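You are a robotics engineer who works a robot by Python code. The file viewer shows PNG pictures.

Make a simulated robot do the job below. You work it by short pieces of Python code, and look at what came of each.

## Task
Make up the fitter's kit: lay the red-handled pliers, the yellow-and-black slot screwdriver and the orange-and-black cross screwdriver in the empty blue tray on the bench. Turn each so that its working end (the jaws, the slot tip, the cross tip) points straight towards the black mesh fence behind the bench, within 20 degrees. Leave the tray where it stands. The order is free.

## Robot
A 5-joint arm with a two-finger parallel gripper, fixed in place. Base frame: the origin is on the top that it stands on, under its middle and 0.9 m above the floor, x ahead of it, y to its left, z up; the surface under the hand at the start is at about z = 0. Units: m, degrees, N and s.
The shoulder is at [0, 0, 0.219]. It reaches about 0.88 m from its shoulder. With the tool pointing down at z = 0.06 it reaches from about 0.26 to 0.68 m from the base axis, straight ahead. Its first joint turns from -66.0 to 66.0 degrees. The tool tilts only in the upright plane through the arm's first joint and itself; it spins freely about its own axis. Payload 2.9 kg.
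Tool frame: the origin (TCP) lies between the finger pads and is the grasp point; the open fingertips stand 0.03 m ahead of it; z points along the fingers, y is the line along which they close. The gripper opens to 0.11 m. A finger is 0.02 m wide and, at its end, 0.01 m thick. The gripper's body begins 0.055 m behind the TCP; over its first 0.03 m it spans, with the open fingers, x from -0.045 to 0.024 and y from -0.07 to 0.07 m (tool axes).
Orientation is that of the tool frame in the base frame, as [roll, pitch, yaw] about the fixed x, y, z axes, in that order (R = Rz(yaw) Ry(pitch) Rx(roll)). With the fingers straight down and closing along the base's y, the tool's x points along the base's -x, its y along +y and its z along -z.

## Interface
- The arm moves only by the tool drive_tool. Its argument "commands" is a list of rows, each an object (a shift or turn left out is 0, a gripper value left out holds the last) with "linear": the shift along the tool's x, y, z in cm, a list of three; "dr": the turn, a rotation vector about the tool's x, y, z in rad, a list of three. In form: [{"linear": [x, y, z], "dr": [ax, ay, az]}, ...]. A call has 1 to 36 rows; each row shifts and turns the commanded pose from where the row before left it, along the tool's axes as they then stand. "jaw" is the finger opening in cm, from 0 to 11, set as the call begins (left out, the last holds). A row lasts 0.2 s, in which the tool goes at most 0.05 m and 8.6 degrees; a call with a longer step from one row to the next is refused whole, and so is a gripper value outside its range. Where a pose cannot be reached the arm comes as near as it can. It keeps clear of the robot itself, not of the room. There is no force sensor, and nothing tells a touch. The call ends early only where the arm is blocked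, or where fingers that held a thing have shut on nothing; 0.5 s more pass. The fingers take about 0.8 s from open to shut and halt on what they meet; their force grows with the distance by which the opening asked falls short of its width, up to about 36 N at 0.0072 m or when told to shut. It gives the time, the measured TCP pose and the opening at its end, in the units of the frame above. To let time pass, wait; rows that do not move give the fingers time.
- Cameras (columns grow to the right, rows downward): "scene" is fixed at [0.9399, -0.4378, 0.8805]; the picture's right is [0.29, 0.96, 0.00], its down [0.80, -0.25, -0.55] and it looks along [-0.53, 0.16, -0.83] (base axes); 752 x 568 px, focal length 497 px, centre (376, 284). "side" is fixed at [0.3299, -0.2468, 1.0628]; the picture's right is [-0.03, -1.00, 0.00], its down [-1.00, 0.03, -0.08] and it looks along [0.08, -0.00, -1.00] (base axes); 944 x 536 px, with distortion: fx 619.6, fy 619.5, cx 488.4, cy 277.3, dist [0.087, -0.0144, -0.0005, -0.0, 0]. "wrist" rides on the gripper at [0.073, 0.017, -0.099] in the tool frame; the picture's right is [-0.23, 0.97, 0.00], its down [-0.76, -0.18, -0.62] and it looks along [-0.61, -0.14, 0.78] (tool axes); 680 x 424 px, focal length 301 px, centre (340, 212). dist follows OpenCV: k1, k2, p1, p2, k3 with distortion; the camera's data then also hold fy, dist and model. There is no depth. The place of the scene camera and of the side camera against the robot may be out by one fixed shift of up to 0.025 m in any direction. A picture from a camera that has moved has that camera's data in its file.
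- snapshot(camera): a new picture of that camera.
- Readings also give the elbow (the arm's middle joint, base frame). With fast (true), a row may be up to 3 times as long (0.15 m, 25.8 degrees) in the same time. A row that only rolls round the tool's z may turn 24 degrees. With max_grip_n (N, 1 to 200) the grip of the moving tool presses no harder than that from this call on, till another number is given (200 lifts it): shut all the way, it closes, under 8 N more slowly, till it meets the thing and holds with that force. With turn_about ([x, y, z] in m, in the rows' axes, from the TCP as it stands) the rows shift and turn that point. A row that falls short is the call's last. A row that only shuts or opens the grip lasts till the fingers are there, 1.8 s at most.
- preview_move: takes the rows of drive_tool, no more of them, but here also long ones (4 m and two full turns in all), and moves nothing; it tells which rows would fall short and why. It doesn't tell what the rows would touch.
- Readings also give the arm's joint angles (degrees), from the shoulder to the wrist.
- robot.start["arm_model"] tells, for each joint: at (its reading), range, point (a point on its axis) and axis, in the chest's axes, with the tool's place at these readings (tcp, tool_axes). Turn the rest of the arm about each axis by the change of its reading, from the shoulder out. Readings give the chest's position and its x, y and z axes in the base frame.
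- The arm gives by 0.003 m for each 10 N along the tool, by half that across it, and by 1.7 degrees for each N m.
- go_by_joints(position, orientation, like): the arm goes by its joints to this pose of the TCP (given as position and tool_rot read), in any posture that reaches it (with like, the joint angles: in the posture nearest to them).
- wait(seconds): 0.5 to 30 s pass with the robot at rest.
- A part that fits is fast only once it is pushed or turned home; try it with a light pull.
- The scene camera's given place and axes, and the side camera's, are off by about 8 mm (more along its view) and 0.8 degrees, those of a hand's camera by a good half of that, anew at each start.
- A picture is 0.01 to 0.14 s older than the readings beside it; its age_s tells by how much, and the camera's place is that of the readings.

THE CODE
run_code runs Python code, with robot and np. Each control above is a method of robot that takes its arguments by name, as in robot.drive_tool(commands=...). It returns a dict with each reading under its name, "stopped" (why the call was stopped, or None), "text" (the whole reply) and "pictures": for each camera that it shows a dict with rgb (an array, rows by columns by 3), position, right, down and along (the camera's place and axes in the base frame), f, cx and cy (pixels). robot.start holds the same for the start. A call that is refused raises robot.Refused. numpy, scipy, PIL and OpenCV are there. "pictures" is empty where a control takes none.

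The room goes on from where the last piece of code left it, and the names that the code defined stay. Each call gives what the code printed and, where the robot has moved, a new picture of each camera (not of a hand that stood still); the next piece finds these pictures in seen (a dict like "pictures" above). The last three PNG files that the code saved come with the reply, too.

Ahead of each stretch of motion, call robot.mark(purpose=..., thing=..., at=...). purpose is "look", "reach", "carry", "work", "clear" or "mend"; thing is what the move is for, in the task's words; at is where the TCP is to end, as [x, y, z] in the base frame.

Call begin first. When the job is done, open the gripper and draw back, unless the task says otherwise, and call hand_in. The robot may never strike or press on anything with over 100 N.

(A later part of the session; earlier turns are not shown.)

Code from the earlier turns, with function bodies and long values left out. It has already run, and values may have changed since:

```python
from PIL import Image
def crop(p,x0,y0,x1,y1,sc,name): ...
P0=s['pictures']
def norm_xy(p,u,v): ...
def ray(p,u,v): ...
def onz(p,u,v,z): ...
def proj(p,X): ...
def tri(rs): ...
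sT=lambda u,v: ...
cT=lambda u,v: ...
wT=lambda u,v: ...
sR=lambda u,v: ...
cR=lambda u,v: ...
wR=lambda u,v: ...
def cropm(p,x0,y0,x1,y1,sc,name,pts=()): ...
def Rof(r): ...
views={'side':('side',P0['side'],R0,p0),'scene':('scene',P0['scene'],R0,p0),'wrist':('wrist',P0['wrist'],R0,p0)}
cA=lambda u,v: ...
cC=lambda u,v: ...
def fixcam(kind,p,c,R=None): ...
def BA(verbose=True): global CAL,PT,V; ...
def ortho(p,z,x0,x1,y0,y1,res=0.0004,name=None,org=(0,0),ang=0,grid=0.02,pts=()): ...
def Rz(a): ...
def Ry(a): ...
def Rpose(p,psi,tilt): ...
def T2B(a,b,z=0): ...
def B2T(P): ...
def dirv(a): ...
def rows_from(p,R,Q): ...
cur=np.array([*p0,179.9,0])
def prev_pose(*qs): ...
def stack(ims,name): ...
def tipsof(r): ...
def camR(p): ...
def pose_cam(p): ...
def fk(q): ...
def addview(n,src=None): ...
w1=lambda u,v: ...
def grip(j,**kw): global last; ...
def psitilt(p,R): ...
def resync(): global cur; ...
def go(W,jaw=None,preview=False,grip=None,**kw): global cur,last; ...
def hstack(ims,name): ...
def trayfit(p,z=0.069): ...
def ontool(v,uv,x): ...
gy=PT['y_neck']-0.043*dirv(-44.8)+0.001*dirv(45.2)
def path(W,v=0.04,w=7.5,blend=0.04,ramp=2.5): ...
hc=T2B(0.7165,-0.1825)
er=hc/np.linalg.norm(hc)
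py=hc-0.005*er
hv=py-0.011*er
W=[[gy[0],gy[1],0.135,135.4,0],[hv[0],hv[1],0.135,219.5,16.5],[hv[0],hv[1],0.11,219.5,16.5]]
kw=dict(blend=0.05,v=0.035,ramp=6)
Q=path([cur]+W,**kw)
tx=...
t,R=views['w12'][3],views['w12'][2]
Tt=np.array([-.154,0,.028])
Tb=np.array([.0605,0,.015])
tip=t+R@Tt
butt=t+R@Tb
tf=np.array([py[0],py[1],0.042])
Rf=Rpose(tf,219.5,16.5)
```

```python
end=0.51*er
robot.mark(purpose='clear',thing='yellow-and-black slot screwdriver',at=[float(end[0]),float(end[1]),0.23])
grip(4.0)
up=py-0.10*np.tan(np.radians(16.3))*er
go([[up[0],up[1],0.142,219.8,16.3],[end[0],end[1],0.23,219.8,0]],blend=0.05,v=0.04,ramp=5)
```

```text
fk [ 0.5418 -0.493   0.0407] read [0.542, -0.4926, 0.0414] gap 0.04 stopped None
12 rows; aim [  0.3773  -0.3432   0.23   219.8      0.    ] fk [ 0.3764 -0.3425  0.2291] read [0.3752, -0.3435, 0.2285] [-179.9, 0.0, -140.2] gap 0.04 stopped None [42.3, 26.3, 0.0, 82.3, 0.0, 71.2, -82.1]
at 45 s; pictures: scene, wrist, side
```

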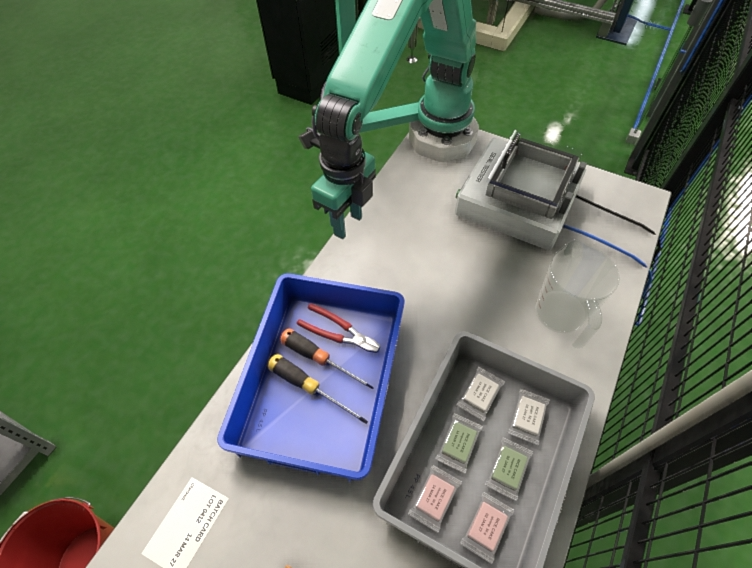

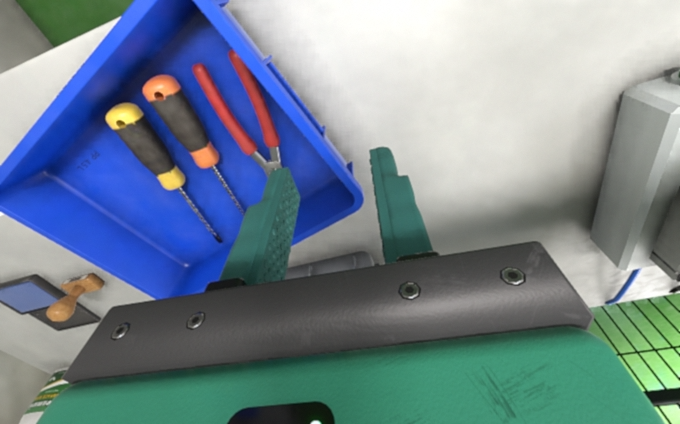

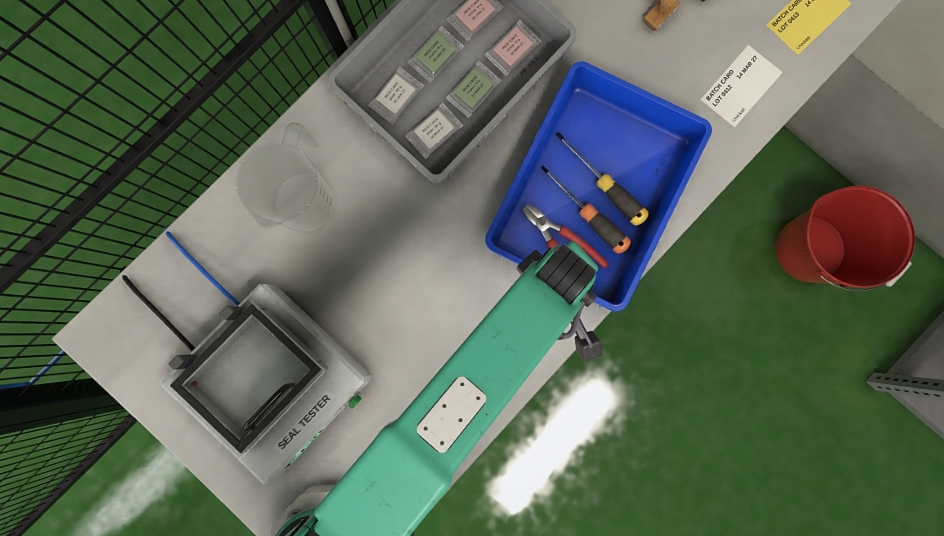

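```python
addview('13')
for v in('c1','c13'): print(v,trayfit(V[v]))
ortho(V['s13'],0.014,0.52,0.84,-0.09,0.21,res=0.0003,name='a.png',ang=-45)
ortho(V['c13'],0.014,0.52,0.84,-0.09,0.21,res=0.0003,name='b.png',ang=-45)
d=np.abs(seen['side']['rgb'].astype(int)-P0['side']['rgb']).max(2)
Image.fromarray(np.clip(d*3,0,255).astype(np.uint8)).save('c.png')
```

```text
c1 {'top': (np.float64(-0.0133), np.float64(-0.03)), 'bot': (np.float64(-0.2653), np.float64(0.29)), 'near': np.float64(0.5365), 'far': np.float64(0.8845)}
c13 {'top': (np.float64(-0.0118), np.float64(-0.3)), 'bot': (np.float64(-0.2635), np.float64(-0.13)), 'near': np.float64(0.5305), 'far': np.float64(0.8785)}
at 45 s; pictures: a.png, b.png, c.png
```

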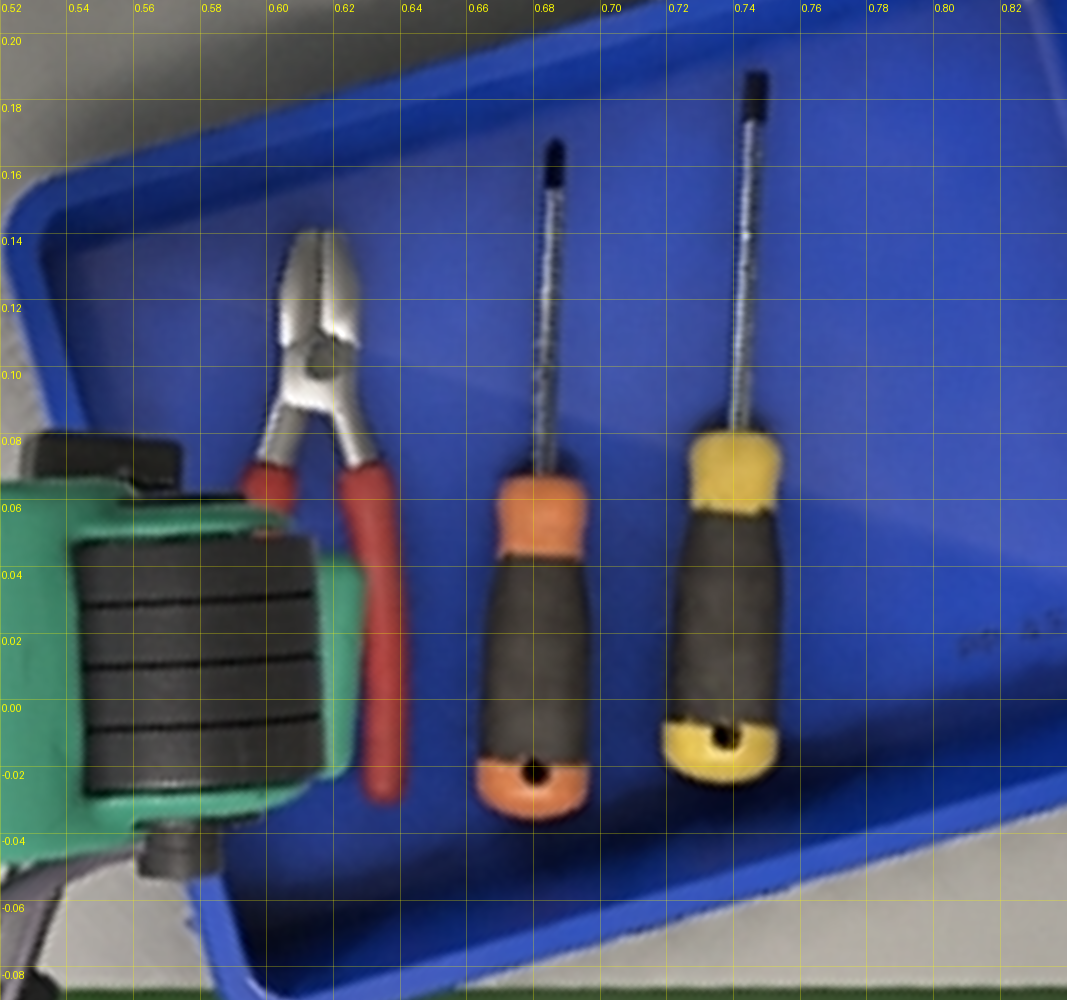

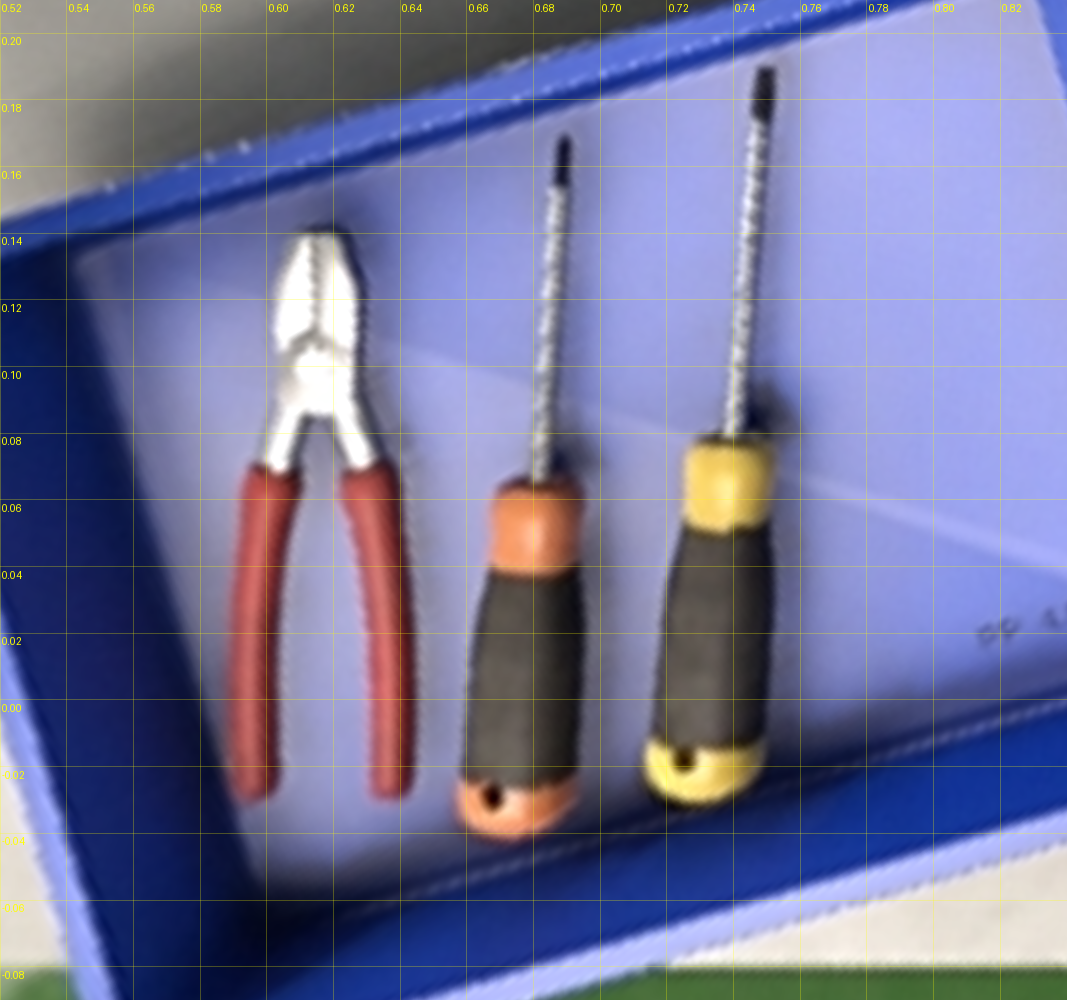

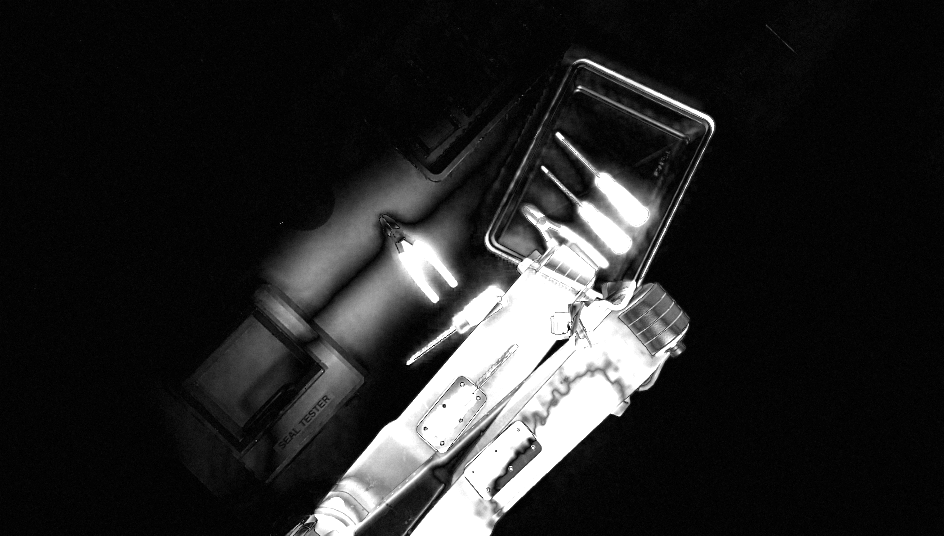

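Request:
hand_in()

```text
Handed in.
```

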